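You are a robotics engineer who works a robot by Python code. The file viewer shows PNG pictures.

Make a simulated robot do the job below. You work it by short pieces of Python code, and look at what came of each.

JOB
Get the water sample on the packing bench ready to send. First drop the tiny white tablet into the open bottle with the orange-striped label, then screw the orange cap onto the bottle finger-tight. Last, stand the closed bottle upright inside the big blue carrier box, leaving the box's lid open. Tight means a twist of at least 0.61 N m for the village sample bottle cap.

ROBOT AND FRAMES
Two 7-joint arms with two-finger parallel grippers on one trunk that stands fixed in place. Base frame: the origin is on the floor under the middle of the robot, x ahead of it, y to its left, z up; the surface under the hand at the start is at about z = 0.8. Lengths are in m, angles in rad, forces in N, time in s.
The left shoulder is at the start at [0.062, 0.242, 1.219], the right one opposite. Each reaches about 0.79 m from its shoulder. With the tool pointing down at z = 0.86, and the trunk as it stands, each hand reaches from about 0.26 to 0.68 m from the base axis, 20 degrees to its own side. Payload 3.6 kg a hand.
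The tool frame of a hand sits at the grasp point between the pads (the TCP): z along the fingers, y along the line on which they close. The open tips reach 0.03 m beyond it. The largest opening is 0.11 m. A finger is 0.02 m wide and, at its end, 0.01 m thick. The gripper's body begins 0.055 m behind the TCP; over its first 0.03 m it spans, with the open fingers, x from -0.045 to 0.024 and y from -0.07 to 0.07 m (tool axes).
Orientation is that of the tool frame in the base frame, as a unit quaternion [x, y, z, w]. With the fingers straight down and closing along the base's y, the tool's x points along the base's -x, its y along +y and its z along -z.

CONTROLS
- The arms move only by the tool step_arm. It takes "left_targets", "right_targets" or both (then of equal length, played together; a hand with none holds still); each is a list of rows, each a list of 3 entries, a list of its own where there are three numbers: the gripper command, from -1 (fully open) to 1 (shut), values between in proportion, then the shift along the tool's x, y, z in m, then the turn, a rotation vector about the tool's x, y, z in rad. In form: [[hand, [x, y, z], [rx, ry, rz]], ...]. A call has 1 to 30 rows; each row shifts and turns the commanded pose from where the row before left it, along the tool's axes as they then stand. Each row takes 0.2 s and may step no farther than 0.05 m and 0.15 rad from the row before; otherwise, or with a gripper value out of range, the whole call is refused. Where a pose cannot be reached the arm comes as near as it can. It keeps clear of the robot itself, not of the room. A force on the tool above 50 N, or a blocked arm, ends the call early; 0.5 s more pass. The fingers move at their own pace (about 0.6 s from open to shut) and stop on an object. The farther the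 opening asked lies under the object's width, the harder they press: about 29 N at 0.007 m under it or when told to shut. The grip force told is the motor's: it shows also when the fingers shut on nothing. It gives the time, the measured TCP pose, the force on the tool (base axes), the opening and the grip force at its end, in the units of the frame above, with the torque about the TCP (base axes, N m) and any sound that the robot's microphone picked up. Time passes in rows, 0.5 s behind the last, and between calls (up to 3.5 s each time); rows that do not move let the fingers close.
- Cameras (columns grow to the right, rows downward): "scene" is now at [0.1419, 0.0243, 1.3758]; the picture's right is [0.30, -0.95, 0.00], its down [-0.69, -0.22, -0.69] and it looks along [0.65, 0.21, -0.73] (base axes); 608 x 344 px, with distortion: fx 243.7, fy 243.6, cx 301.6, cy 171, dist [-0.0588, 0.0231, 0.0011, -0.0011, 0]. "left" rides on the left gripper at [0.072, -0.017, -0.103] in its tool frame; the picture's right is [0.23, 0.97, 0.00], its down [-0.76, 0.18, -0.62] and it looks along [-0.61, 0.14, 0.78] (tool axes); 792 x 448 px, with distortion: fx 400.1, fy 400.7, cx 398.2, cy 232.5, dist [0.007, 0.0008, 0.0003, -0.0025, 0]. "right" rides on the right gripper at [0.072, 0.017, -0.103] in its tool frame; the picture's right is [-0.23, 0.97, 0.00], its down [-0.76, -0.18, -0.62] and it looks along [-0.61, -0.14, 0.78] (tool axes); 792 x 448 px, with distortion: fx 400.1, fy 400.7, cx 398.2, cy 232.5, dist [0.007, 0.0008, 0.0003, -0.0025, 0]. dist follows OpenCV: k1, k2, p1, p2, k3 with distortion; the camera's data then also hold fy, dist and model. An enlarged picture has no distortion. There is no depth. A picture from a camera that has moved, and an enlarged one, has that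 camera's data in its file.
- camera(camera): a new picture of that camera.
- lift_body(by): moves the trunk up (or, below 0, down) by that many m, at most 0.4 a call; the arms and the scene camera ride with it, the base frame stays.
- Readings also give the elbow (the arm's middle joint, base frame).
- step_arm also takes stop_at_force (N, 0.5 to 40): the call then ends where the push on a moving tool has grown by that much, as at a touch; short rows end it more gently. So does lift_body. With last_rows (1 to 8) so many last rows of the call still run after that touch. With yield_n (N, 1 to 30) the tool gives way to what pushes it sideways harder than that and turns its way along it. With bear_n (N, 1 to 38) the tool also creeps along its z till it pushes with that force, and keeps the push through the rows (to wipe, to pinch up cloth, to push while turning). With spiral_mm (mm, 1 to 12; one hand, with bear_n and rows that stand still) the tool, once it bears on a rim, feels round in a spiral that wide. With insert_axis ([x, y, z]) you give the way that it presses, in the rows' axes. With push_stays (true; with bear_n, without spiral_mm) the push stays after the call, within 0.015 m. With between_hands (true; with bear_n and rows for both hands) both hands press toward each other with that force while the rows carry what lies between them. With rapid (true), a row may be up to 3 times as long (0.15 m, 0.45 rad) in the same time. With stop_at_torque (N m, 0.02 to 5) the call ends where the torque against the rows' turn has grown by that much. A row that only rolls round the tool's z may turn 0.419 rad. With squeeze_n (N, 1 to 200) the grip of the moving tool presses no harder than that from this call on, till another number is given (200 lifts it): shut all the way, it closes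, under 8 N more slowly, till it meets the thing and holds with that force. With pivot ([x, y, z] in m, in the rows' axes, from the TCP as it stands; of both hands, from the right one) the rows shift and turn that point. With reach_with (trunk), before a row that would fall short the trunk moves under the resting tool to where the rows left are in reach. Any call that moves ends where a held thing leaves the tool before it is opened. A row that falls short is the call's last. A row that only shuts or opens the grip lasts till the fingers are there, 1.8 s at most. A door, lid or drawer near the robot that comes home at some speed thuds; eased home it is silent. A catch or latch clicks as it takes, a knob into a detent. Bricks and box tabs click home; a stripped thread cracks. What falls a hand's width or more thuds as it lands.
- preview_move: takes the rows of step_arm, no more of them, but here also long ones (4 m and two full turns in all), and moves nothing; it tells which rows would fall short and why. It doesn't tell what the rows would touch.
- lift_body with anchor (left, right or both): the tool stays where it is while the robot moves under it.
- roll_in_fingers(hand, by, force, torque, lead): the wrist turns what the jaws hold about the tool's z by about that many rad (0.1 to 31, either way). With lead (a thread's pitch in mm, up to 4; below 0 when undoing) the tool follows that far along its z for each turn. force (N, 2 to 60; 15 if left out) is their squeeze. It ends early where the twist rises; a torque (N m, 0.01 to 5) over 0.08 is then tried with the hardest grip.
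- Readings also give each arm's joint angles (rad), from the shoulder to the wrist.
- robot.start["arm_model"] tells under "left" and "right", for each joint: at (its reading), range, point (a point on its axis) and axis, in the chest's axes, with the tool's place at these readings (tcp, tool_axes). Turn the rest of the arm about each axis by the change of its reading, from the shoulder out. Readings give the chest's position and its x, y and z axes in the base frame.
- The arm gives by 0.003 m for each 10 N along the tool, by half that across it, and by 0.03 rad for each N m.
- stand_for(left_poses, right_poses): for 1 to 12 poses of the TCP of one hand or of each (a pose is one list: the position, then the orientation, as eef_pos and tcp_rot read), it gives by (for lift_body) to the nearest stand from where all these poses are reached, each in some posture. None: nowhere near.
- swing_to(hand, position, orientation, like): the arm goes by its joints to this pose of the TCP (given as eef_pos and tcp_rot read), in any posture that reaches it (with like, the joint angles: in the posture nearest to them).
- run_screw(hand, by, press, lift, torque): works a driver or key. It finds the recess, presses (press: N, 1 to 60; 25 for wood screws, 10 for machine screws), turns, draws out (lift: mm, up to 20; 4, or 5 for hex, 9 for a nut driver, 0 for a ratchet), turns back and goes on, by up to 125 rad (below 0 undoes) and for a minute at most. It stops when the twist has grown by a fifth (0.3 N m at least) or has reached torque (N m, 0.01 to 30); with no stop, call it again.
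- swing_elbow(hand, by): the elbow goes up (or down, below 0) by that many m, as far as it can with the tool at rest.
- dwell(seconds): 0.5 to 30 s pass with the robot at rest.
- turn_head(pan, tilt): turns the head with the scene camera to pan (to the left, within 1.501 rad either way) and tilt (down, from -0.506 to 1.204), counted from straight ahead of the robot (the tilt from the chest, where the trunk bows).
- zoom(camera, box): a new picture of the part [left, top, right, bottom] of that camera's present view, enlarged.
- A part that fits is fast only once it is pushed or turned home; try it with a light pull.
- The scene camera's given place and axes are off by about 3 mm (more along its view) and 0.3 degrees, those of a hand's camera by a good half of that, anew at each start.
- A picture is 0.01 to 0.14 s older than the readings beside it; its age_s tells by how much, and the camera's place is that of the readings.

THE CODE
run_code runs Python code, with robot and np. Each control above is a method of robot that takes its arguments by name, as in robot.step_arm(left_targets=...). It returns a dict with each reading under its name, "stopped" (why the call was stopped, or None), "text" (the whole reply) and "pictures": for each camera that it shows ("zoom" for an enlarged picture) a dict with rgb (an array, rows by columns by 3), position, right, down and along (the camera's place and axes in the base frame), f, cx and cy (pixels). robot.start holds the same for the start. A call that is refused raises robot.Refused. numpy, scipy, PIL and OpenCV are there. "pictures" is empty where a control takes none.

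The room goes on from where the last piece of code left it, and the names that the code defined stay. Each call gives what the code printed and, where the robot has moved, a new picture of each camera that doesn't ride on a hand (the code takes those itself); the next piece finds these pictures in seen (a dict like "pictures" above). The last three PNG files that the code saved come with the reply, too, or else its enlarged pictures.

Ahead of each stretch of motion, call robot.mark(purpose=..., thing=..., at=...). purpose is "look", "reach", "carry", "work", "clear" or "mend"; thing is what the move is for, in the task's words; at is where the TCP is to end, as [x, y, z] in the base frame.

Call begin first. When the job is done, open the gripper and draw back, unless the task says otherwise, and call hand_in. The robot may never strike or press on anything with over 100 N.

Request:
begin()

```text
The code runs in /workdir/runs/start0.
t: 0.0
left_eef_pos: [0.4401, 0.3623, 1.2355]
left_tcp_rot: [-0.001, 1.0, -0.001, 0.0]
left_wrist_force: [0.4, 0.6, 0.4]
left_moment: [0.01, -0.04, 0.02]
left_grip_width: 0.11
left_grip_force: 0.0
left_joint angles: [2.381, 1.056, -1.829, 1.669, 2.861, -2.41, 1.546]
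left_elbow: [0.2058, 0.4979, 1.3257]
right_eef_pos: [0.4823, -0.06, 1.2149]
right_tcp_rot: [0.0, 1.0, 0.0, 0.001]
right_wrist_force: [0.3, -0.2, -0.3]
right_moment: [0.0, -0.01, -0.04]
right_grip_width: 0.11
right_grip_force: 0.0
right_joint angles: [2.286, 0.281, -1.838, 1.419, -1.621, 1.932, -2.704]
right_elbow: [0.3205, -0.3005, 1.3827]
trunk travel left (down, up): [-0.334, 0.429]
chest position: [0.0428, -0.0012, 1.2217]
chest axes: [[0.9929, 0.0004, -0.1188], [-0.0004, 1.0, -0.0001], [0.1188, 0.0002, 0.9929]]
head pan, tilt: [0.305, 0.815]
at 0 s; pictures: scene
```

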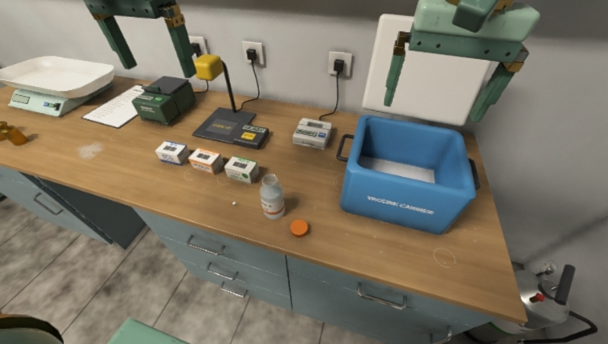

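```python
from PIL import Image
import json
print(robot.start.keys())
print({k:v for k,v in robot.start.items() if k not in('pictures','text')})
s=robot.start['pictures']['scene']
print({k:v for k,v in s.items() if k!='rgb'})
z=robot.zoom(camera='scene',box=[215,160,335,250])
print(z['text'])
print({k:v for k,v in z['pictures']['zoom'].items() if k!='rgb'})
Z1=z['pictures']['zoom']
Image.fromarray(Z1['rgb']).save('z1.png')
L0=robot.camera(camera='left')['pictures']['left']
R0=robot.camera(camera='right')['pictures']['right']
Image.fromarray(L0['rgb']).save('l0.png');Image.fromarray(R0['rgb']).save('r0.png')
```

```text
dict_keys(['stopped', 'text', 't', 'left_eef_pos', 'left_tcp_rot', 'left_wrist_force', 'left_moment', 'left_grip_width', 'left_grip_force', 'left_joint angles', 'left_elbow', 'right_eef_pos', 'right_tcp_rot', 'right_wrist_force', 'right_moment', 'right_grip_width', 'right_grip_force', 'right_joint angles', 'right_elbow', 'trunk travel left (down, up)', 'chest position', 'chest axes', 'head pan, tilt', 'pictures', 'arm_model'])
{'stopped': None, 't': 0.0, 'left_eef_pos': [0.4401, 0.3623, 1.2355], 'left_tcp_rot': [-0.001, 1.0, -0.001, 0.0], 'left_wrist_force': [0.4, 0.6, 0.4], 'left_moment': [0.01, -0.04, 0.02], 'left_grip_width': 0.11, 'left_grip_force': 0.0, 'left_joint angles': [2.381, 1.056, -1.829, 1.669, 2.861, -2.41, 1.546], 'left_elbow': [0.2058, 0.4979, 1.3257], 'right_eef_pos': [0.4823, -0.06, 1.2149], 'right_tcp_rot': [0.0, 1.0, 0.0, 0.001], 'right_wrist_force': [0.3, -0.2, -0.3], 'right_moment': [0.0, -0.01, -0.04], 'right_grip_width': 0.11, 'right_grip_force': 0.0, 'right_joint angles': [2.286, 0.281, -1.838, 1.419, -1.621, 1.932, -2.704], 'right_elbow': [0.3205, -0.3005, 1.3827], 'trunk travel left (down, up)': [-0.334, 0.429], 'chest position':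 [0.0428, -0.0012, 1.2217], 'chest axes': [[0.9929, 0.0004, -0.1188], [-0.0004, 1.0, -0.0001], [0.1188, 0.0002, 0.9929]], 'head pan, tilt': [0.305, 0.815], 'arm_model': {'left': {'at': [2.38115, 1.05575, -1.82876, 1.66784, 2.8599, -2.41013, 1.54636], 'range': [[-1.15192, 2.96706], [-0.40143, 2.56563], [-2.56563, 2.56563], [0.03491, 2.51327], [-2.86234, 2.86234], [-2.86234, 2.86234], [-3.00197, 3.00197]], 'point': [[0.0193, 0.1735, 0.0002], [0.0193, 0.2415, 0.0002], [0.0511, 0.323, 0.0337], [0.1475, 0.4991, 0.1244], [0.2266, 0.4716, 0.1726], [0.3692, 0.3622, 0.2504], [0.3757, 0.3622, 0.1958]], 'axis': [[0.0, -1.0, -0.0001], [-0.7249, -0.0001, 0.6888], [-0.3393, -0.8702, -0.3572], [0.548, 0.1258, -0.8269], [-0.728, 0.5585, -0.3975], [-0.9191, -0.0226, 0.3933], [-0.1193, 0.0, 0.9929]], 'slides': [False, False, False, False, False, False, False], 'tcp': [0.3919, 0.3622, 0.0618], 'tool_axes': [[-0.9929, -0.0016, -0.1193], [-0.0016, 1.0, -0.0002], [0.1193, 0.0, -0.9929]]}, 'right': {'at': [2.28621, 0.281, -1.83713, 1.4193, -1.62211, 1.93225, -2.70386], 'range': [[-1.15192, 2.96706], [-0.40143, 2.56563], [-2.56563, 2.56563], [0.03491, 2.51327], [-2.86234, 2.86234], [-2.86234, 2.86234], [-3.00197, 3.00197]], 'point': [[0.0193, -0.1739, 0.0002], [0.0193, -0.2419, 0.0002], [0.0872, -0.2679, 0.0592], [0.2564, -0.3014, 0.1962], [0.3199, -0.2329, 0.2212], [0.4138, -0.0617, 0.2354], [0.4204, -0.0617, 0.1808]], 'axis': [[0.0, -1.0, -0.0001], [0.6563, 0.0001, -0.7545], [0.7249, -0.2775, 0.6305], [-0.5781, 0.2527, 0.7758], [0.4797, 0.8744, 0.0727], [-0.3052, 0.7843, -0.5401], [0.1187, 0.0002, -0.9929]], 'slides': [False, False, False, False, False, False, False], 'tcp': [0.4364, -0.0616, 0.0468], 'tool_axes': [[-0.9929, -0.0002, -0.1187], [-0.0003, 1.0, 0.0002], [0.1187, 0.0002, -0.9929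]]}}}
{'position': array([0.1419, 0.0243, 1.3758]), 'right': array([ 0.3011, -0.9536,  0.    ]), 'down': array([-0.694 , -0.2192, -0.6858]), 'along': array([ 0.6539,  0.2065, -0.7278]), 'f': 243.7, 'cx': 301.6, 'cy': 171.0, 'fy': 243.6, 'dist': array([-0.0588,  0.0231,  0.0011, -0.0011,  0.    ]), 'model': 'radial', 'age_s': 0.11}
3.80 times; it has an f, cx and cy of its own
{'position': array([0.1419, 0.0243, 1.3758]), 'right': array([ 0.3011, -0.9536,  0.    ]), 'down': array([-0.694 , -0.2192, -0.6858]), 'along': array([ 0.6539,  0.2065, -0.7278]), 'f': 926.0, 'cx': 406.1, 'cy': 42.1, 'age_s': 0.11}
at 0 s; pictures: z1.png, l0.png, r0.png
```

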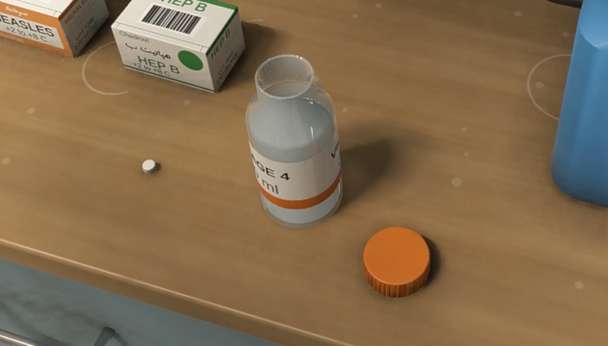

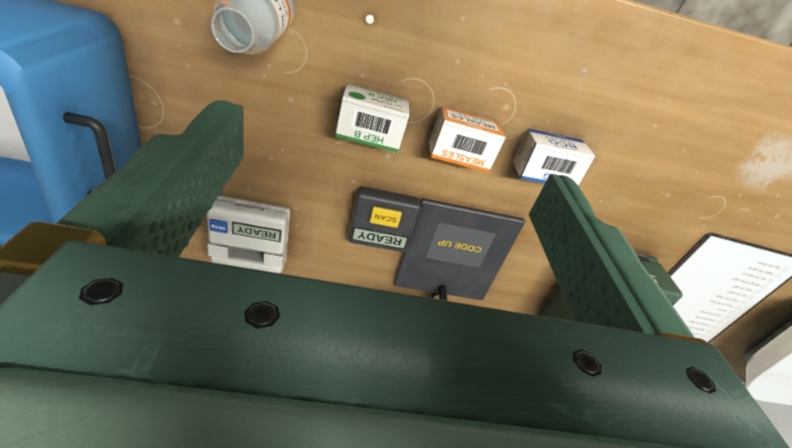

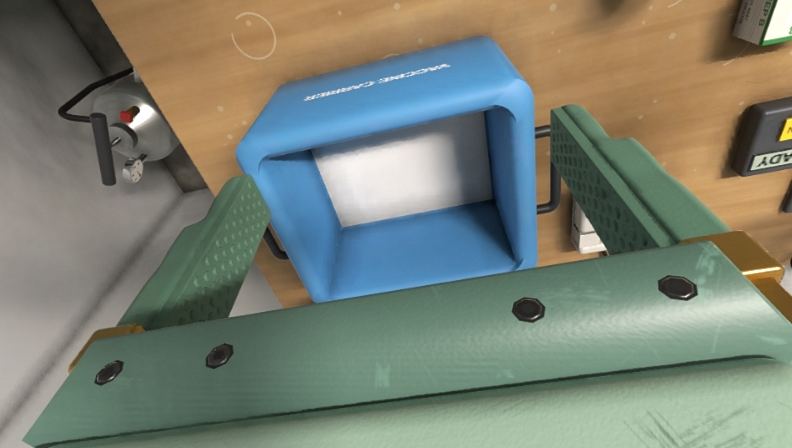

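```python
import cv2
from scipy.spatial.transform import Rotation as Rot
def ray(p,u,v):
    f=p['f'];fy=p.get('fy',f)
    if p.get('dist') is not None:
        K=np.array([[f,0,p['cx']],[0,fy,p['cy']],[0,0,1.]])
        x,y=cv2.undistortPoints(np.array([[[u,v]]],float),K,np.array(p['dist'],float))[0,0]
    else: x=(u-p['cx'])/f;y=(v-p['cy'])/fy
    d=np.array(p['along'])+x*np.array(p['right'])+y*np.array(p['down'])
    return np.array(p['position'],float),d/np.linalg.norm(d)
def onz(p,u,v,z):
    o,d=ray(p,u,v);return o+d*(z-o[2])/d[2]
def tri(*rs):
    A=np.zeros((3,3));b=np.zeros(3)
    for o,d in rs:
        M=np.eye(3)-np.outer(d,d);A+=M;b+=M@o
    x=np.linalg.solve(A,b)
    return x,[float(np.linalg.norm(np.cross(x-o,d))) for o,d in rs]
def proj(p,X):
    X=np.atleast_2d(X)-p['position']
    c=np.stack([X@p['right'],X@p['down'],X@p['along']],1)
    f=p['f'];fy=p.get('fy',f)
    K=np.array([[f,0,p['cx']],[0,fy,p['cy']],[0,0,1.]])
    d=p.get('dist');d=np.zeros(5) if d is None else np.array(d,float)
    return cv2.projectPoints(c,np.zeros(3),np.zeros(3),K,d)[0][:,0]
def zoom(cam,box,name=None):
    p=robot.zoom(camera=cam,box=box)['pictures']['zoom']
    if name: Image.fromarray(p['rgb']).save(name)
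    return p
np.set_printoptions(precision=4,suppress=True)
Za=zoom('scene',[222,168,322,225],'a.png')
Zb=zoom('left',[200,0,390,108],'b.png')
Zc=zoom('scene',[325,100,495,245],'c.png')
for p in(Za,Zb,Zc):print({k:v for k,v in p.items() if k!='rgb'},p['rgb'].shape)
```

```text
{'position': array([0.1419, 0.0243, 1.3758]), 'right': array([ 0.3011, -0.9536,  0.    ]), 'down': array([-0.694 , -0.2192, -0.6858]), 'along': array([ 0.6539,  0.2065, -0.7278]), 'f': 1466.5, 'cx': 483.6, 'cy': 18.1, 'age_s': 0.11} (346, 608, 3)
{'position': array([0.367, 0.346, 1.339]), 'right': array([-0.2305,  0.9731, -0.0012]), 'down': array([0.7613, 0.1811, 0.6226]), 'along': array([ 0.6061,  0.1426, -0.7825]), 'f': 1657.4, 'cx': 820.1, 'cy': 959.6, 'age_s': 0.111} (447, 792, 3)
{'position': array([0.1419, 0.0243, 1.3758]), 'right': array([ 0.3011, -0.9536,  0.    ]), 'down': array([-0.694 , -0.2192, -0.6858]), 'along': array([ 0.6539,  0.2065, -0.7278]), 'f': 561.2, 'cx': 46.1, 'cy': 169.8, 'age_s': 0.11} (346, 608, 3)
at 0 s; pictures: a.png, b.png, c.png
```

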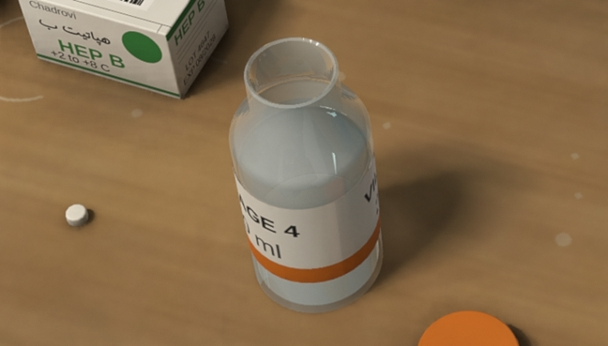

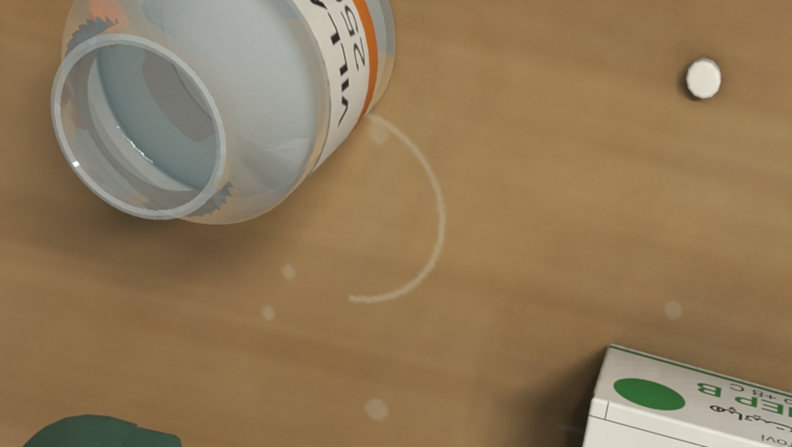

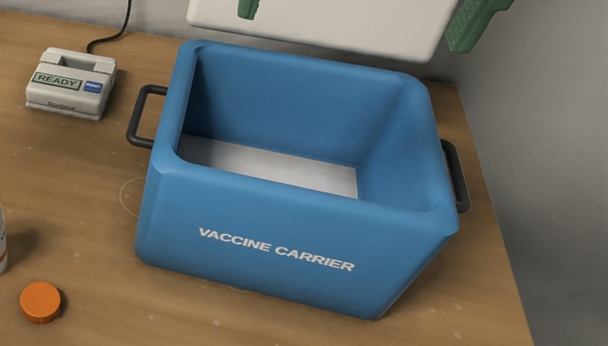

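```python
tab,e=tri(ray(Za,76.5,212.5),ray(Zb,704,78));print('tab top',tab,e)
mouth,e=tri(ray(Za,291,73),ray(Zb,139,127));print('mouth',mouth,e)
print('spot',tri(ray(Za,137,114),ray(Zb,673,310)))
print('spot',tri(ray(Za,387,125.5),ray(Zb,289,272)))
for uv in[(244,74),(338,73),(293,38),(290,108)]:print(onz(Za,*uv,mouth[2])-mouth)
for uv in[(51,120),(227,135),(125,34),(155,220)]:print(onz(Zb,*uv,mouth[2])-mouth)
print('tabw',np.linalg.norm(onz(Zb,687,78,tab[2])-onz(Zb,721,78,tab[2])))
Zd=zoom('right',[220,20,580,320],'d.png')
Ze=zoom('scene',[270,205,330,250],'e.png')
Zf=zoom('scene',[214,191,254,215],'f.png')
```

```text
tab top [0.4734 0.3341 0.8044] [0.0025147295903061606, 0.0025147295903061046]
mouth [0.4868 0.2155 0.9319] [0.001613900936221024, 0.0016139009362210407]
spot (array([0.5416, 0.3372, 0.7983]), [0.001960012941812943, 0.0019600129418127963])
spot (array([0.5625, 0.2145, 0.8025]), [0.008770328223550028, 0.00877032822355019])
[-0.0044  0.0172  0.    ]
[ 0.0074 -0.0186  0.    ]
[0.0197 0.0061 0.    ]
[-0.0153 -0.0072  0.    ]
[ 0.0016 -0.0181  0.    ]
[-0.0043  0.0203  0.    ]
[-0.0198 -0.0016  0.    ]
[0.018  0.0043 0.    ]
tabw 0.009848664746600518
at 0 s; pictures: d.png, e.png, f.png
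```

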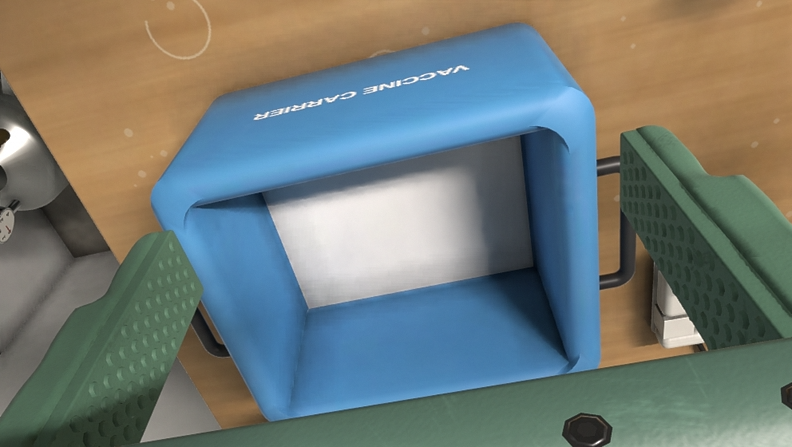

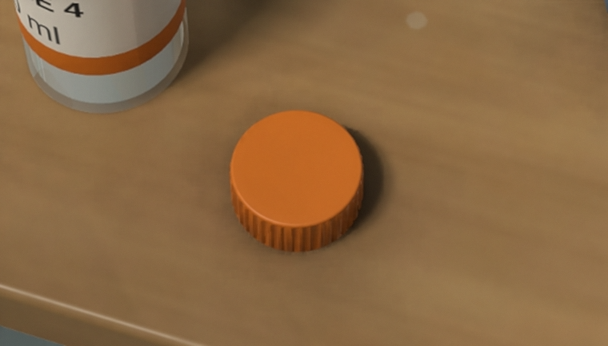

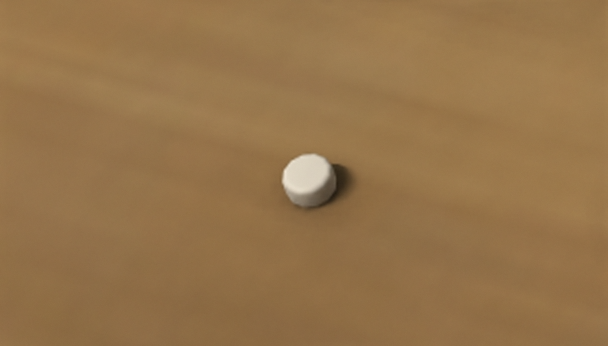

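```python
zt=0.799
# cap
b=onz(Ze,295,252,zt);print('cap front bottom',b)
for h in(0.014,0.016,0.018,0.02,0.022):
    print(h,onz(Ze,295,226,zt+h),onz(Ze,297,168,zt+h),np.linalg.norm(onz(Ze,231,170,zt+h)-onz(Ze,363,170,zt+h)))
print('tab',onz(Zf,311,207,zt),[onz(Zf,309,193,zt+h) for h in(.004,.005,.006,.007)])
print('bottle front bottom',onz(Za,322,313,zt))
print('bottle width',np.linalg.norm(onz(Za,233,170,0.87)-onz(Za,376,170,0.87)))
# box
print('floor far-left',tri(ray(Zc,182,133),ray(Zd,533,267)))
print('floor far-right',tri(ray(Zc,356,167),ray(Zd,308,308)))
print('rim near-left',tri(ray(Zc,172,160),ray(Zd,562,130)))
print('rim near-right',tri(ray(Zc,438,210),ray(Zd,188,210)))
print('rim far-left',tri(ray(Zc,197,46),ray(Zd,578,366)))
print('V',tri(ray(Zc,200,229),ray(Zd,470,70)))
print('R',tri(ray(Zc,353,271),ray(Zd,254,114)))
for uv in[(562,130),(188,210),(578,366),(290,412)]:print(onz(Zd,*uv,0.96))
for uv in[(533,267),(308,308),(263,193),(521,136)]:print(onz(Zd,*uv,0.82))
Zg=zoom('scene',[330,0,560,130],'g.png')
print(robot.start['text'])
```

```text
cap front bottom [0.4308 0.1229 0.799 ]
0.014 [0.4328 0.1234 0.813 ] [0.4538 0.1295 0.813 ] 0.04524476134275612
0.016 [0.4317 0.1231 0.815 ] [0.4527 0.1292 0.815 ] 0.045083976831943234
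0.018 [0.4307 0.1227 0.817 ] [0.4516 0.1288 0.817 ] 0.044923192321130304
0.02 [0.4297 0.1224 0.819 ] [0.4505 0.1284 0.819 ] 0.04476240781031739
0.022 [0.4286 0.122  0.821 ] [0.4494 0.128  0.821 ] 0.044601623299504484
tab [0.4719 0.3315 0.799 ] [array([0.4726, 0.3313, 0.803 ]), array([0.472 , 0.3308, 0.804 ]), array([0.4714, 0.3303, 0.805 ]), array([0.4708, 0.3297, 0.806 ])]
bottle front bottom [0.4625 0.2025 0.799 ]
bottle width 0.06174171888469148
floor far-left (array([0.7583, 0.0164, 0.8309]), [0.00015710056945560872, 0.00015710056945563808])
floor far-right (array([ 0.7493, -0.2107,  0.8416]), [0.0002583833737385425, 0.0002583833737385023])
rim near-left (array([0.5658, 0.024 , 0.9634]), [0.001981384595805118, 0.0019813845958050864])
rim near-right (array([ 0.5598, -0.2166,  0.9766]), [0.002841330199387636, 0.0028413301993876166])
rim far-left (array([0.7514, 0.0238, 0.9805]), [0.0007043240309898631, 0.0007043240309898426])
V (array([ 0.539 , -0.0211,  0.8973]), [0.0013576290229601463, 0.0013576290229601606])
R (array([ 0.5362, -0.1764,  0.8917]), [0.0007858872806984691, 0.0007858872806984255])
[0.5682 0.0266 0.96  ]
[ 0.5671 -0.2217  0.96  ]
[0.7728 0.0286 0.96  ]
[ 0.7719 -0.2207  0.96  ]
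[0.7662 0.0179 0.82  ]
[ 0.7647 -0.218   0.82  ]
[ 0.6282 -0.2165  0.82  ]
[0.6276 0.0192 0.82  ]
t: 0.0
left_eef_pos: [0.4401, 0.3623, 1.2355]
left_tcp_rot: [-0.001, 1.0, -0.001, 0.0]
left_wrist_force: [0.4, 0.6, 0.4]
left_moment: [0.01, -0.04, 0.02]
left_grip_width: 0.11
left_grip_force: 0.0
left_joint angles: [2.381, 1.056, -1.829, 1.669, 2.861, -2.41, 1.546]
left_elbow: [0.2058, 0.4979, 1.3257]
right_eef_pos: [0.4823, -0.06, 1.2149]
right_tcp_rot: [0.0, 1.0, 0.0, 0.001]
right_wrist_force: [0.3, -0.2, -0.3]
right_moment: [0.0, -0.01, -0.04]
right_grip_width: 0.11
right_grip_force: 0.0
right_joint angles: [2.286, 0.281, -1.838, 1.419, -1.621, 1.932, -2.704]
right_elbow: [0.3205, -0.3005, 1.3827]
trunk travel left (down, up): [-0.334, 0.429]
chest position: [0.0428, -0.0012, 1.2217]
chest axes: [[0.9929, 0.0004, -0.1188], [-0.0004, 1.0, -0.0001], [0.1188, 0.0002, 0.9929]]
head pan, tilt: [0.305, 0.815]
at 0 s; pictures: g.png
```

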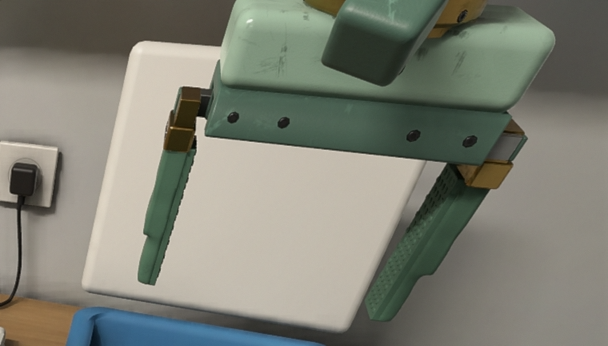

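```python
print('edge',onz(Z1,0,243,zt),onz(Z1,320,335,zt))
print('hepb',onz(Za,181,98,zt),onz(Za,37,57,zt),onz(Za,230,35,zt))
def Rdown(yaw=0): return Rot.from_euler('z',yaw)*Rot.from_quat([0,1,0,0])
def Rside(head,tilt):
    z=np.array([np.cos(head)*np.cos(tilt),np.sin(head)*np.cos(tilt),-np.sin(tilt)])
    x=np.array([np.cos(head)*np.sin(tilt),np.sin(head)*np.sin(tilt),np.cos(tilt)])
    return Rot.from_matrix(np.stack([x,np.cross(z,x),z],1))
def P(p,R): return [float(v) for v in list(p)+list(R.as_quat())]
def sf(**k):
    try: print(robot.stand_for(**k)['text'])
    except Exception as e: print('ERR',e)
sf(right_poses=[P([.452,.129,.833],Rdown()),P([.487,.215,.95],Rdown()),P([.487,.215,.99],Rdown()),P([.63,-.1,.98],Rdown()),P([.6,-.05,1.15],Rdown())])
sf(left_poses=[P([.452,.129,.833],Rdown()),P([.487,.215,.95],Rdown()),P([.487,.215,.99],Rdown()),P([.62,-.05,.98],Rdown()),P([.62,-.05,1.15],Rdown())])
sf(left_poses=[P([.474,.333,.83],Rdown()),P([.487,.215,.97],Rdown()),P([.487,.215,.855],Rside(-.8,.26))])
sf(right_poses=[P([.487,.215,.855],Rside(.8,.26))])
```

```text
edge [0.3862 0.4041 0.799 ] [0.39   0.1622 0.799 ]
hepb [0.5595 0.3193 0.799 ] [0.5624 0.404  0.799 ] [0.6075 0.3135 0.799 ]
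by: None
by: None
by: 0.0
by: -0.1
at 0 s; pictures: scene
```

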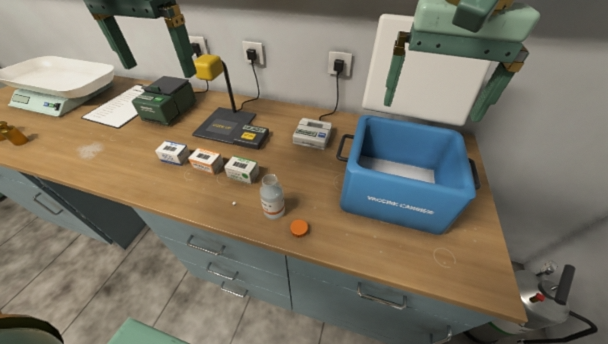

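```python
for p in([.452,.129,.833],[.487,.215,.95],[.487,.215,.99],[.47,.15,.95],[.47,.15,.99],[.63,-.1,.98],[.62,-.12,.98],[.62,-.12,1.15],[.61,-.15,1.15],[.6,-.05,1.15]):
    print('R',p,end=' ');sf(right_poses=[P(p,Rdown())])
for p in([.452,.129,.833],[.487,.215,.95],[.62,-.05,.98],[.61,-.03,.98],[.62,-.05,1.15]):
    print('L',p,end=' ');sf(left_poses=[P(p,Rdown())])
```

```text
R [0.452, 0.129, 0.833] by: -0.2
R [0.487, 0.215, 0.95] by: None
R [0.487, 0.215, 0.99] by: None
R [0.47, 0.15, 0.95] by: -0.2
R [0.47, 0.15, 0.99] by: -0.2
R [0.63, -0.1, 0.98] by: -0.2
R [0.62, -0.12, 0.98] by: -0.2
R [0.62, -0.12, 1.15] by: None
R [0.61, -0.15, 1.15] by: 0.0
R [0.6, -0.05, 1.15] by: None
L [0.452, 0.129, 0.833] by: 0.0
L [0.487, 0.215, 0.95] by: 0.0
L [0.62, -0.05, 0.98] by: None
L [0.61, -0.03, 0.98] by: None
L [0.62, -0.05, 1.15] by: None
at 0 s; pictures: scene
```

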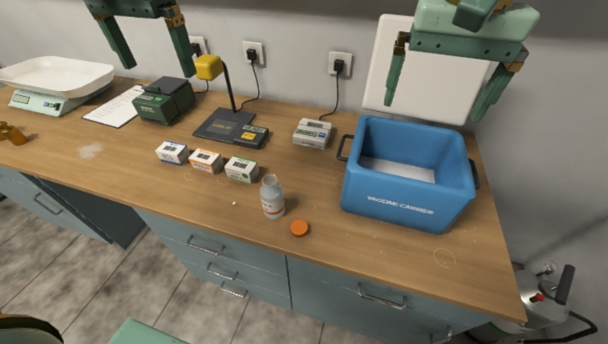

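```python
from scipy.spatial.transform import Slerp
S=dict(robot.start)
def upd(r,show=True):
    for k,v in r.items():
        if k!='pictures': S[k]=v
    if show: print(r['text'])
    return r
def pose(h): return np.array(S[h+'_eef_pos'],float),Rot.from_quat(S[h+'_tcp_rot'])
def G(w): return float(np.clip(1-2*w/0.11,-1,1))
def rows_from(p0,R0,ps,Rs,gs):
    out=[]
    for p,R,g in zip(ps,Rs,gs):
        out.append([float(g),[float(v) for v in R0.inv().apply(np.array(p)-p0)],[float(v) for v in (R0.inv()*R).as_rotvec()]])
        p0,R0=np.array(p),R
    return out
def path(h,wps,g,n=None,ds=0.04,da=0.13,smooth=0.12,start=None):
    """wps: list of (pos,Rot); corners are rounded, ends eased"""
    p0,R0=start if start is not None else pose(h)
    Ps=np.array([p0]+[w[0] for w in wps],float);Rs=Rot.concatenate([R0]+[w[1] for w in wps])
    c=[max(np.linalg.norm(Ps[i+1]-Ps[i])/ds,(Rs[i].inv()*Rs[i+1]).magnitude()/da,1e-6) for i in range(len(wps))]
    T=np.r_[0,np.cumsum(c)]
    if n is None: n=int(np.ceil(T[-1]))+(1 if T[-1]>2 else 0)
    w=np.ones(n)
    if n>3: w[0]=w[-1]=0.5
    t=np.minimum(np.cumsum(w)/w.sum()*T[-1],T[-1])
    pp=np.stack([np.interp(t,T,Ps[:,k]) for k in range(3)],1)
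    if len(wps)>1 and n>3 and smooth:
        q=np.vstack([p0,pp]);q[1:-1]=0.25*q[:-2]+0.5*q[1:-1]+0.25*q[2:];pp=q[1:]
    RR=Slerp(T,Rs)(t)
    gs=g if hasattr(g,'__len__') else [g]*n
    return rows_from(p0,R0,pp,[RR[i] for i in range(n)],gs)
def pv(**k):
    try:
        r=robot.preview_move(**k);print(r['text']);return r
    except Exception as e: print('ERR',e)
def longrows(h,wps,g=-1):
    p0,R0=pose(h);return rows_from(p0,R0,[w[0] for w in wps],[w[1] for w in wps],[g]*len(wps))
d=np.radians
wl=[([.474,.333,.90],Rdown(d(45))),([.474,.333,.83],Rdown(d(45))),([.474,.333,.97],Rdown(d(45))),([.487,.215,.97],Rdown(d(55))),([.452,.129,.97],Rdown(d(68))),([.452,.129,.833],Rdown(d(68))),([.452,.129,.97],Rdown(d(68))),([.487,.215,.97],Rdown(d(68))),([.487,.215,.95],Rdown(d(68)))]
wl+=[([.487,.215,.95],Rdown(d(68-a))) for a in(90,180,240,270,300,330,360)]
r=pv(left_targets=longrows('left',wl))
print(r.keys())
for hd in(.8,1.0,1.2,1.4):
  for tl in(.15,.26,.35):
    print(hd,tl,end=' ');sf(right_poses=[P([.487,.215,.855],Rside(hd,tl))])
def onx(p,u,v,x):
    o,dd=ray(p,u,v);return o+dd*(x-o[0])/dd[0]
pr,Rr=pose('right')
for uv in[(207,135),(486,163),(220,80),(512,108),(555,40),(235,5)]:print(Rr.inv().apply(onx(Zg,*uv,0.46)-pr))
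for uv in[(322,65),(388,87),(345,0),(437,5)]:print(Rr.inv().apply(onx(Zg,*uv,0.41)-pr))
```

```text
left hand would fall short: row 16 (row 16: joint 6, 7 at its end (1 is at the shoulder); short by 0.001 m and 0.087 rad; another posture of the arm reaches the last pose; with reach_with the robot looks for a place from which the rows are in reach)
dict_keys(['stopped', 'text', 'left hand would fall short', 'pictures'])
0.8 0.15 by: -0.1
0.8 0.26 by: -0.1
0.8 0.35 by: -0.1
1.0 0.15 by: -0.1
1.0 0.26 by: -0.1
1.0 0.35 by: -0.1
1.2 0.15 by: -0.2
1.2 0.26 by: -0.1
1.2 0.35 by: -0.1
1.4 0.15 by: -0.2
1.4 0.26 by: -0.2
1.4 0.35 by: -0.2
[ 0.0222  0.0525 -0.0562]
[ 0.0222 -0.0575 -0.057 ]
[ 0.0221  0.0542 -0.0782]
[ 0.0221 -0.0545 -0.0776]
[ 0.0221 -0.0544 -0.1003]
[ 0.0221  0.0571 -0.1044]
[ 0.0721  0.0282 -0.0984]
[ 0.0721  0.0056 -0.0937]
[ 0.0721  0.0292 -0.1166]
[ 0.0721  0.0032 -0.1167]
at 0 s; pictures: scene
```

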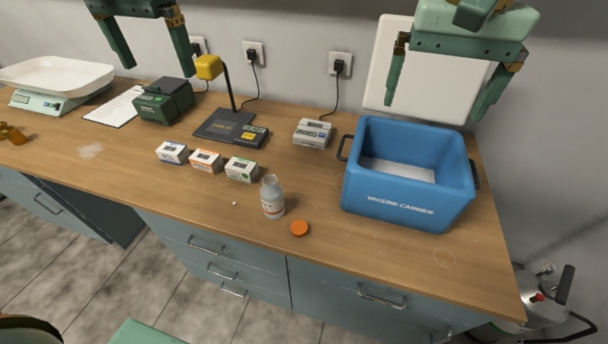

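```python
def Rtilt(head,t,flip=False):
    # fingers point down and toward heading 'head' by t; closing axis level
    R=Rot.from_euler('z',head)*Rot.from_euler('y',-t)*Rot.from_quat([0,1,0,0])
    return R*Rot.from_euler('z',np.pi) if flip else R
print(Rtilt(-.5,.4).as_matrix())
for t in(10,15,20,25,30):
  for fl in (False,True):
    R=Rtilt(-.5,d(t),fl)
    print(t,fl,end=' ');sf(left_poses=[P([.64,-.06,.98],R),P([.63,-.05,1.15],R),P([.487,.215,.95],R)],right_poses=[P([.487,.215,.855],Rside(1.0,.26))]*3)
Rs_=Rside(1.0,.26);zz=Rs_.apply([0,0,1])
pv(right_targets=longrows('right',[(np.array([.487,.215,.855])-.12*zz,Rs_),([.487,.215,.855],Rs_)]))
Rs2=Rs_*Rot.from_euler('z',np.pi)
pv(right_targets=longrows('right',[(np.array([.487,.215,.855])-.12*zz,Rs2),([.487,.215,.855],Rs2)]))
print((pose('right')[1].inv()*Rs_).magnitude(),(pose('right')[1].inv()*Rs2).magnitude())
```

```text
[[-0.8083  0.4794  0.3417]
 [ 0.4416  0.8776 -0.1867]
 [-0.3894  0.     -0.9211]]
10 False by: None
10 True by: None
15 False by: None
15 True by: None
20 False by: None
20 True by: None
25 False by: None
25 True by: None
30 False by: None
30 True by: None
every row is in reach
right hand would fall short: row 1, 2 (row 1: joint 5 at its end (1 is at the shoulder); short by 0.141 m and 0.593 rad; another posture of the arm reaches the last pose; with reach_with the robot looks for a place from which the rows are in reach)
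2.362435226041956 1.6011708256038741
at 0 s; pictures: scene
```

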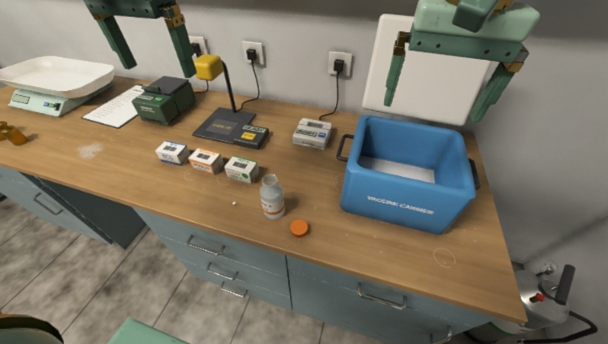

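```python
for t in(0,10,15,20,25,30,35):
    R=Rtilt(-.5,d(t))
    print(t,end=' ');pv(left_targets=longrows('left',[([.487,.215,.95],R),([.487,.215,1.15],R),([.62,-.04,1.15],R),([.63,-.05,.975],R)]))
    sf(left_poses=[P([.63,-.05,.98],R),P([.62,-.04,1.15],R)])
print()
for t in(0,10,20):
    R=Rtilt(.6,d(t))
    print(t,end=' ');pv(right_targets=longrows('right',[([.487,.215,.95],R),([.487,.215,1.15],R),([.62,-.1,1.15],R),([.63,-.1,.975],R)]))
```

```text
0 left hand would fall short: row 3, 4 (row 3: the arm is stretched; short by 0.04 m and 0.0 rad; no clear posture reaches the last pose from here; it does with the tool turned by [-0.244, -0.454, 0.0] rad about the base axes; with reach_with the robot looks for a place from which the rows are in reach)
by: None
10 left hand would fall short: row 3, 4 (row 3: the arm would meet the other arm; short by 0.003 m and 0.0 rad; no clear posture reaches the last pose from here; it does with the tool turned by [0.14, -0.506, 0.07] rad about the base axes; with reach_with the robot looks for a place from which the rows are in reach)
by: None
15 every row is in reach
by: None
20 every row is in reach
by: None
25 left hand would fall short: row 3, 4 (row 3: the arm would meet the other arm; short by 0.043 m and 0.0 rad; another posture of the arm reaches the last pose; with reach_with the robot looks for a place from which the rows are in reach)
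by: None
30 left hand would fall short: row 3, 4 (row 3: the arm would meet the other arm; short by 0.034 m and 0.0 rad; another posture of the arm reaches the last pose; with reach_with the robot looks for a place from which the rows are in reach)
by: None
35 left hand would fall short: row 3, 4 (row 3: the arm would meet the other arm; short by 0.034 m and 0.0 rad; another posture of the arm reaches the last pose; with reach_with the robot looks for a place from which the rows are in reach)
by: None

0 right hand would fall short: row 1, 2, 3, 4 (row 1: joint 2, 7 at its end (1 is at the shoulder); short by 0.078 m and 0.122 rad; another posture of the arm reaches the last pose; with reach_with the robot looks for a place from which the rows are in reach)
10 right hand would fall short: row 1, 2, 3, 4 (row 1: joint 2 at its end (1 is at the shoulder); short by 0.041 m and 0.07 rad; another posture of the arm reaches the last pose; with reach_with the robot looks for a place from which the rows are in reach)
20 right hand would fall short: row 3, 4 (row 3: joint 7 at its end (1 is at the shoulder); short by 0.144 m and 0.0 rad; another posture of the arm reaches the last pose; with reach_with the robot looks for a place from which the rows are in reach)
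at 0 s; pictures: scene
```

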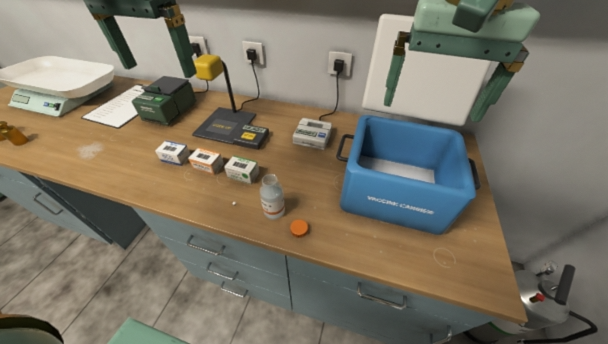

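```python
RT=Rdown(d(45))
robot.mark(purpose='reach',thing='tiny white tablet',at=[.474,.334,.831])
rows=path('left',[([.474,.334,.875],RT)],G(0.03),ds=0.045)
r=upd(robot.step_arm(left_targets=rows))
L1=robot.camera(camera='left')['pictures']['left'];Image.fromarray(L1['rgb']).save('l1.png')
u,v=proj(L1,tab)[0];print(u,v)
L1z=zoom('left',[int(u-99),int(v-40),int(u+99),int(v+72)],'l1z.png')
```

```text
t: 3.1
left_eef_pos: [0.4746, 0.3343, 0.8754]
left_tcp_rot: [-0.383, 0.924, 0.001, 0.002]
left_wrist_force: [0.0, 0.3, 0.7]
left_moment: [-0.02, 0.0, 0.03]
left_grip_width: 0.03
left_grip_force: 0.0
left_joint angles: [1.559, 0.981, -1.885, 1.665, 1.833, -1.37, 1.897]
left_elbow: [0.2562, 0.4863, 1.1842]
right_eef_pos: [0.4824, -0.0604, 1.2152]
right_tcp_rot: [0.0, 1.0, 0.0, 0.0]
right_wrist_force: [-1.5, -0.4, -0.4]
right_moment: [0.01, 0.01, 0.0]
right_grip_width: 0.11
right_grip_force: 0.0
right_joint angles: [2.286, 0.281, -1.838, 1.417, -1.621, 1.934, -2.705]
right_elbow: [0.3188, -0.3001, 1.3858]
left joints allow a turn about the tool's z of: [4.887, -1.047]
trunk travel left (down, up): [-0.334, 0.429]
chest position: [0.0428, -0.0012, 1.2217]
chest axes: [[0.9929, 0.0, -0.1188], [0.0, 1.0, -0.0001], [0.1188, 0.0001, 0.9929]]
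head pan, tilt: [0.305, 0.815]
398.0533267145839 118.29667638503874
at 3 s; pictures: scene, l1.png, l1z.png
```

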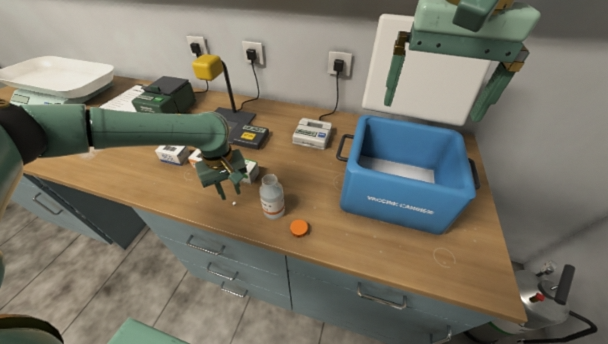

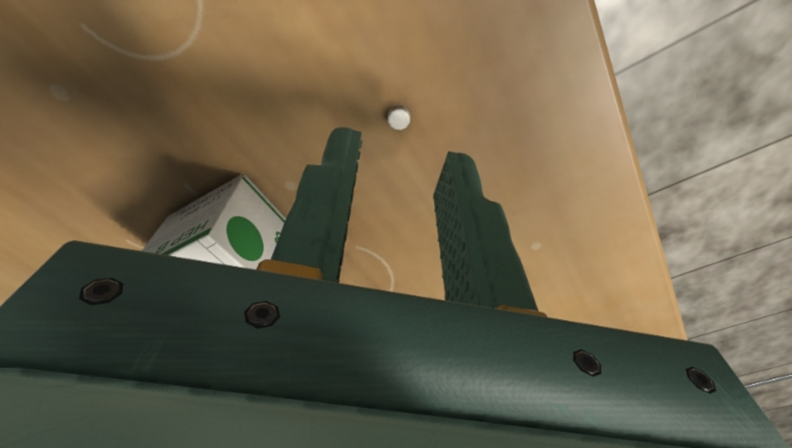

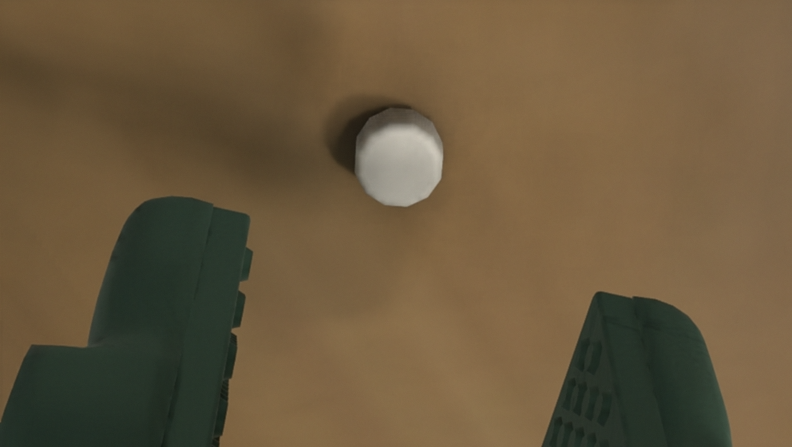

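```python
pl,Rl=pose('left')
print(proj(L1z,pl+Rl.apply([[.01,-.015,.03],[.01,.015,.03],[-.01,.015,.03]])))
for uv in[(249,214),(598,292)]:print(Rl.inv().apply(onz(L1z,*uv,pl[2]-.03)-pl))
print(tri(ray(L1z,399,165),ray(Zb,704,78)))
print(tri(ray(L1z,399,165),ray(Zb,704,78),ray(Za,76.5,212.5)))
print(onz(L1z,399,165,.805),np.linalg.norm(onz(L1z,355,162,.804)-onz(L1z,443,162,.804)))
print('spot',tri(ray(L1,291,186),ray(Zb,673,310)),tri(ray(L1,60,92),ray(Zb,376,409)))
print('hepb corner',tri(ray(L1,243,174),ray(Zb,611,345)))
Zh=zoom('scene',[190,150,290,215],'h.png')
print(proj(Zh,pl+Rl.apply([[0,-.02,.03],[0,.02,.03]])))
```

```text
[[247.1558 215.2922]
 [568.7593 285.0392]
 [509.7786 463.0738]]
[ 0.0102 -0.0149  0.03  ]
[0.0099 0.0178 0.03  ]
(array([0.4727, 0.3354, 0.8026]), [0.0010322342839387065, 0.001032234283938679])
(array([0.4733, 0.3342, 0.8048]), [0.00037511557532064906, 0.0024068011162932954, 0.00263516672360524])
[0.4732 0.3345 0.805 ] 0.010070579507570248
spot (array([0.5398, 0.3376, 0.8015]), [0.001116754122604472, 0.0011167541226044077]) (array([0.5915, 0.2485, 0.8045]), [0.0011373585093384863, 0.0011373585093384755])
hepb corner (array([0.5553, 0.3198, 0.8018]), [0.0015549218264055413, 0.0015549218264056892])
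[[292.5322 222.4024]
 [217.3434 250.5632]]
at 3 s; pictures: h.png
```

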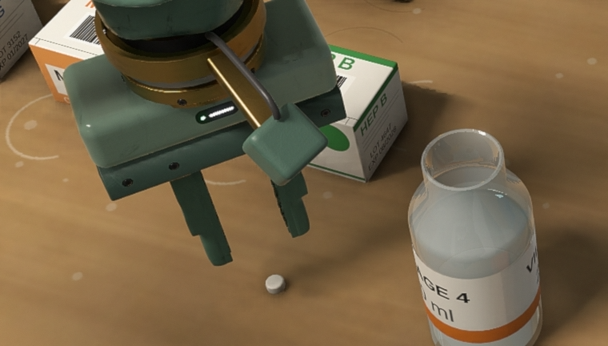

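```python
pl,Rl=pose('left')
zs=[.865,.853,.843,.838,.8355,.834,.833,.832,.831,.830,.829,.828,.827]
rows=rows_from(pl,Rl,[[.4742,.3335,z] for z in zs],[RT]*len(zs),[G(.03)]*len(zs))
r=upd(robot.step_arm(left_targets=rows,stop_at_force=3))
L2z=zoom('left',[300,90,498,202],'l2z.png')
Zh=zoom('scene',[190,160,290,225],'h.png')
```

```text
t: 6.9
left_eef_pos: [0.4722, 0.3341, 0.8301]
left_tcp_rot: [-0.382, 0.924, 0.001, -0.002]
left_wrist_force: [-1.6, 0.7, 1.8]
left_moment: [-0.03, -0.03, -0.01]
left_grip_width: 0.0299
left_grip_force: 0.1
left_joint angles: [1.475, 0.922, -1.916, 1.567, 1.775, -1.251, 1.838]
left_elbow: [0.2648, 0.4732, 1.1624]
right_eef_pos: [0.482, -0.0605, 1.2153]
right_tcp_rot: [0.0, 1.0, 0.0, 0.0]
right_wrist_force: [0.1, -0.1, -0.1]
right_moment: [0.02, 0.0, -0.03]
right_grip_width: 0.11
right_grip_force: 0.0
right_joint angles: [2.285, 0.281, -1.838, 1.419, -1.621, 1.932, -2.705]
right_elbow: [0.3188, -0.3001, 1.3858]
left joints allow a turn about the tool's z of: [4.887, -1.222]
trunk travel left (down, up): [-0.335, 0.428]
chest position: [0.0423, -0.0014, 1.2222]
chest axes: [[0.993, 0.0, -0.1181], [0.0, 1.0, 0.0], [0.1181, 0.0, 0.993]]
head pan, tilt: [0.305, 0.815]
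stopped in row 13 (left hand): the force on the tool changed by as much as was asked; the commanded pose now lies on the row's line, as far along as the tool got
at 7 s; pictures: scene, l2z.png, h.png
```

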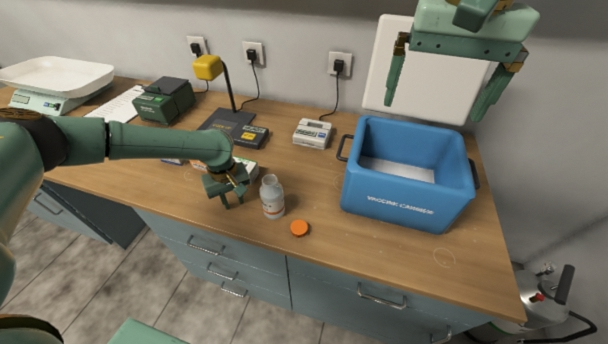

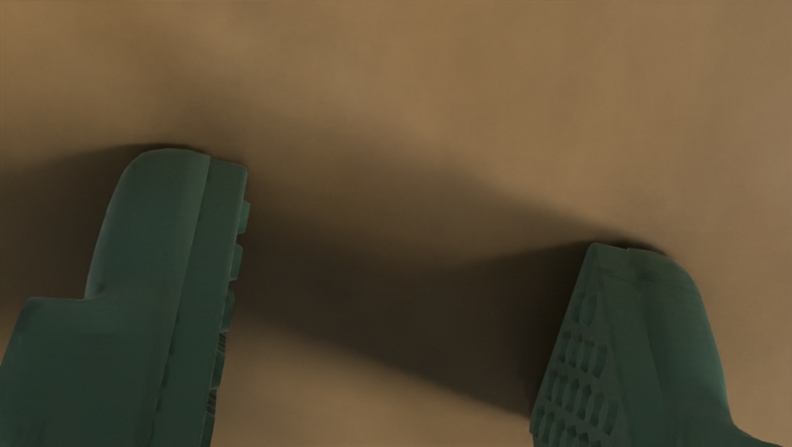

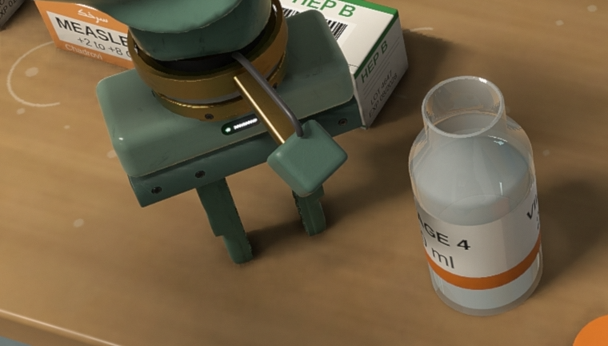

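```python
L2=robot.camera(camera='left')['pictures']['left'];Image.fromarray(L2['rgb']).save('l2.png')
print(proj(L2,tab),proj(L2z,tab),proj(Zh,tab))
Zi=zoom('scene',[120,120,340,250],'i.png')
Zj=zoom('scene',[0,60,220,220],'j.png')
```

```text
[[396.3166 171.5885]] [[384.2698 325.4653]] [[271.7671 231.2795]]
at 7 s; pictures: l2.png, i.png, j.png
```

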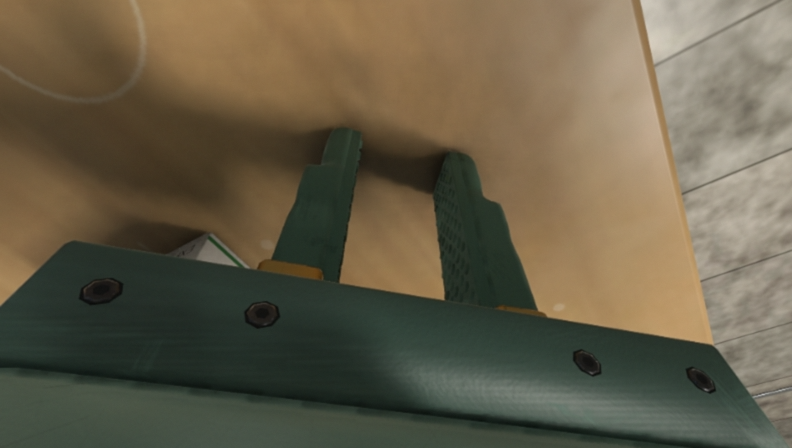

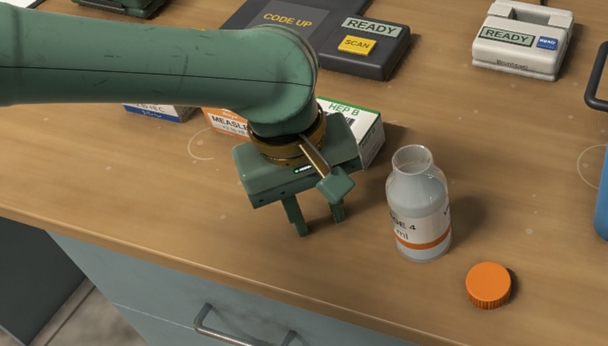

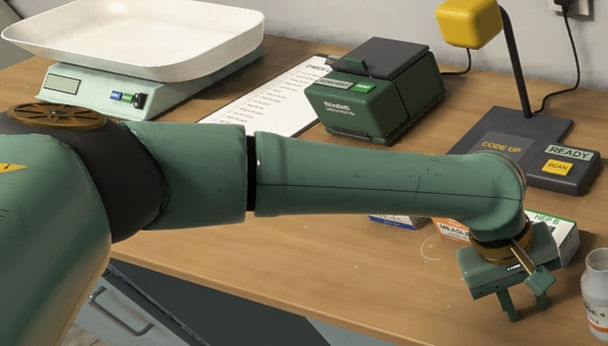

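```python
sc=robot.camera(camera='scene')['pictures']['scene']
df=np.abs(sc['rgb'].astype(int)-s['rgb'].astype(int)).max(2)
Image.fromarray(np.clip(df*3,0,255).astype('uint8')).resize((1216,688)).save('df.png')
tiles=[[zoom('scene',[x,y,x+100,y+57])['rgb'] for x in(140,240)] for y in(125,182)]
Image.fromarray(np.vstack([np.hstack(t) for t in tiles])).save('tiles.png')
R1=robot.camera(camera='right')['pictures']['right'];Image.fromarray(R1['rgb']).save('r1.png')
```

```text
at 7 s; pictures: df.png, tiles.png, r1.png
```

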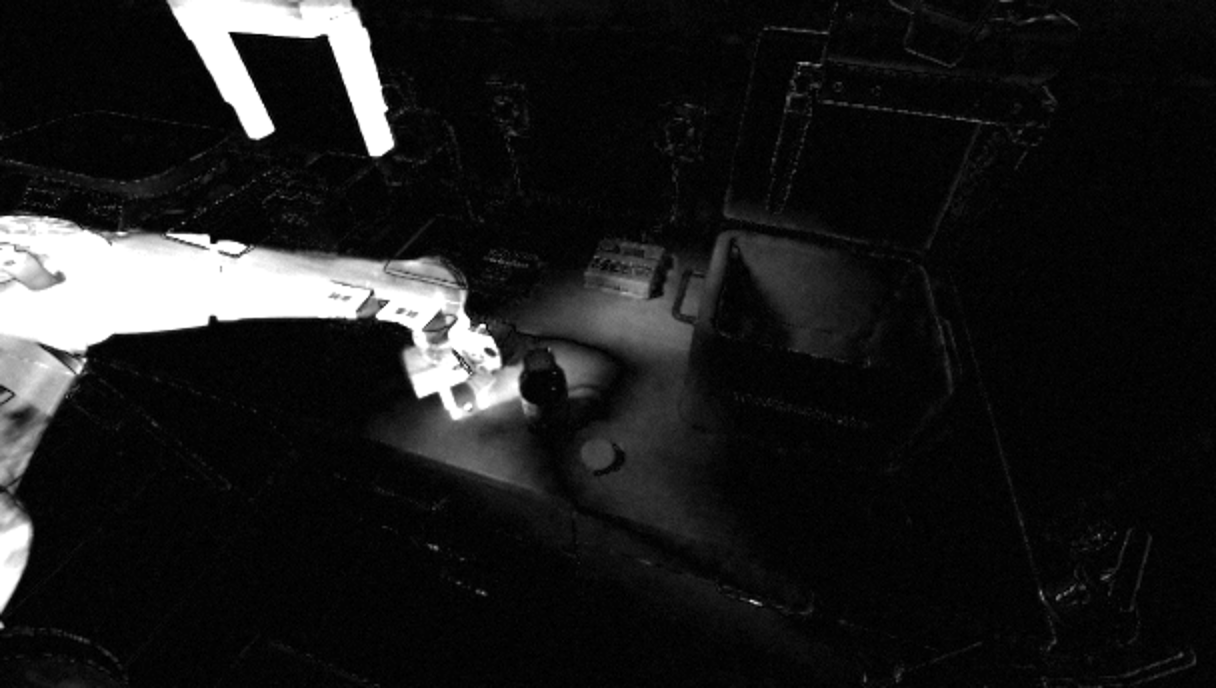

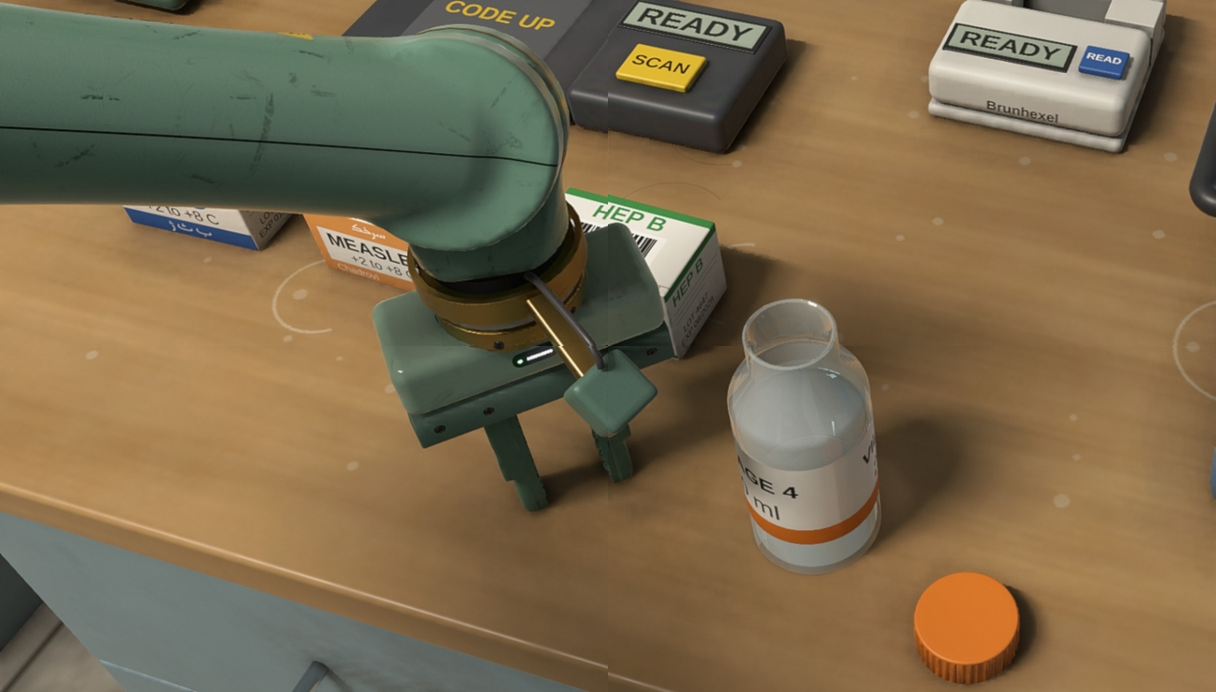

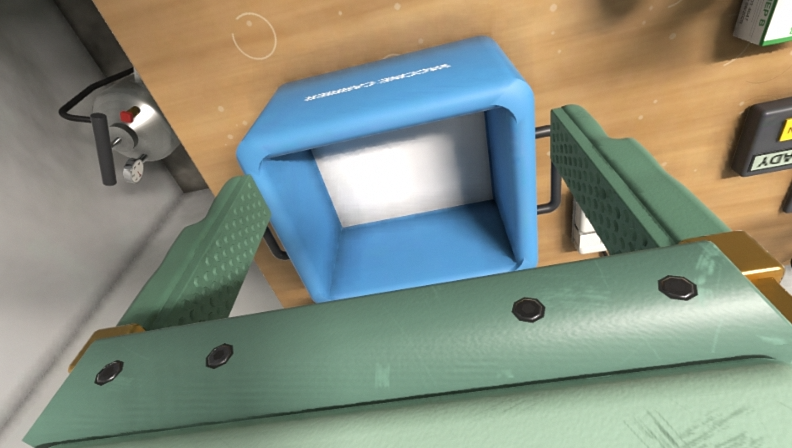

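```python
Lq=zoom('left',[220,110,580,314],'lq.png')
robot.mark(purpose='mend',thing='tiny white tablet',at=[.473,.334,.875])
r=upd(robot.step_arm(left_targets=path('left',[([.473,.334,.875],RT)],G(.03),n=3)))
L3=robot.camera(camera='left')['pictures']['left'];Image.fromarray(L3['rgb']).save('l3.png')
Zh=zoom('scene',[190,160,290,225],'h.png')
```

```text
t: 8.0
left_eef_pos: [0.4735, 0.3336, 0.8734]
left_tcp_rot: [-0.383, 0.924, 0.001, 0.0]
left_wrist_force: [0.8, 0.3, 0.5]
left_moment: [-0.02, 0.01, 0.01]
left_grip_width: 0.03
left_grip_force: 0.0
left_joint angles: [1.566, 0.974, -1.901, 1.658, 1.841, -1.36, 1.89]
left_elbow: [0.2588, 0.4834, 1.1854]
right_eef_pos: [0.4822, -0.0603, 1.2153]
right_tcp_rot: [0.0, 1.0, 0.0, 0.0]
right_wrist_force: [-0.4, 0.2, -0.2]
right_moment: [0.02, -0.01, -0.03]
right_grip_width: 0.11
right_grip_force: 0.1
right_joint angles: [2.285, 0.281, -1.838, 1.419, -1.621, 1.932, -2.705]
right_elbow: [0.3188, -0.3001, 1.3858]
left joints allow a turn about the tool's z of: [4.887, -1.047]
trunk travel left (down, up): [-0.335, 0.428]
chest position: [0.0426, -0.0012, 1.2222]
chest axes: [[0.993, 0.0, -0.1183], [0.0, 1.0, -0.0001], [0.1183, 0.0001, 0.993]]
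head pan, tilt: [0.305, 0.815]
at 8 s; pictures: scene, lq.png, l3.png, h.png
```

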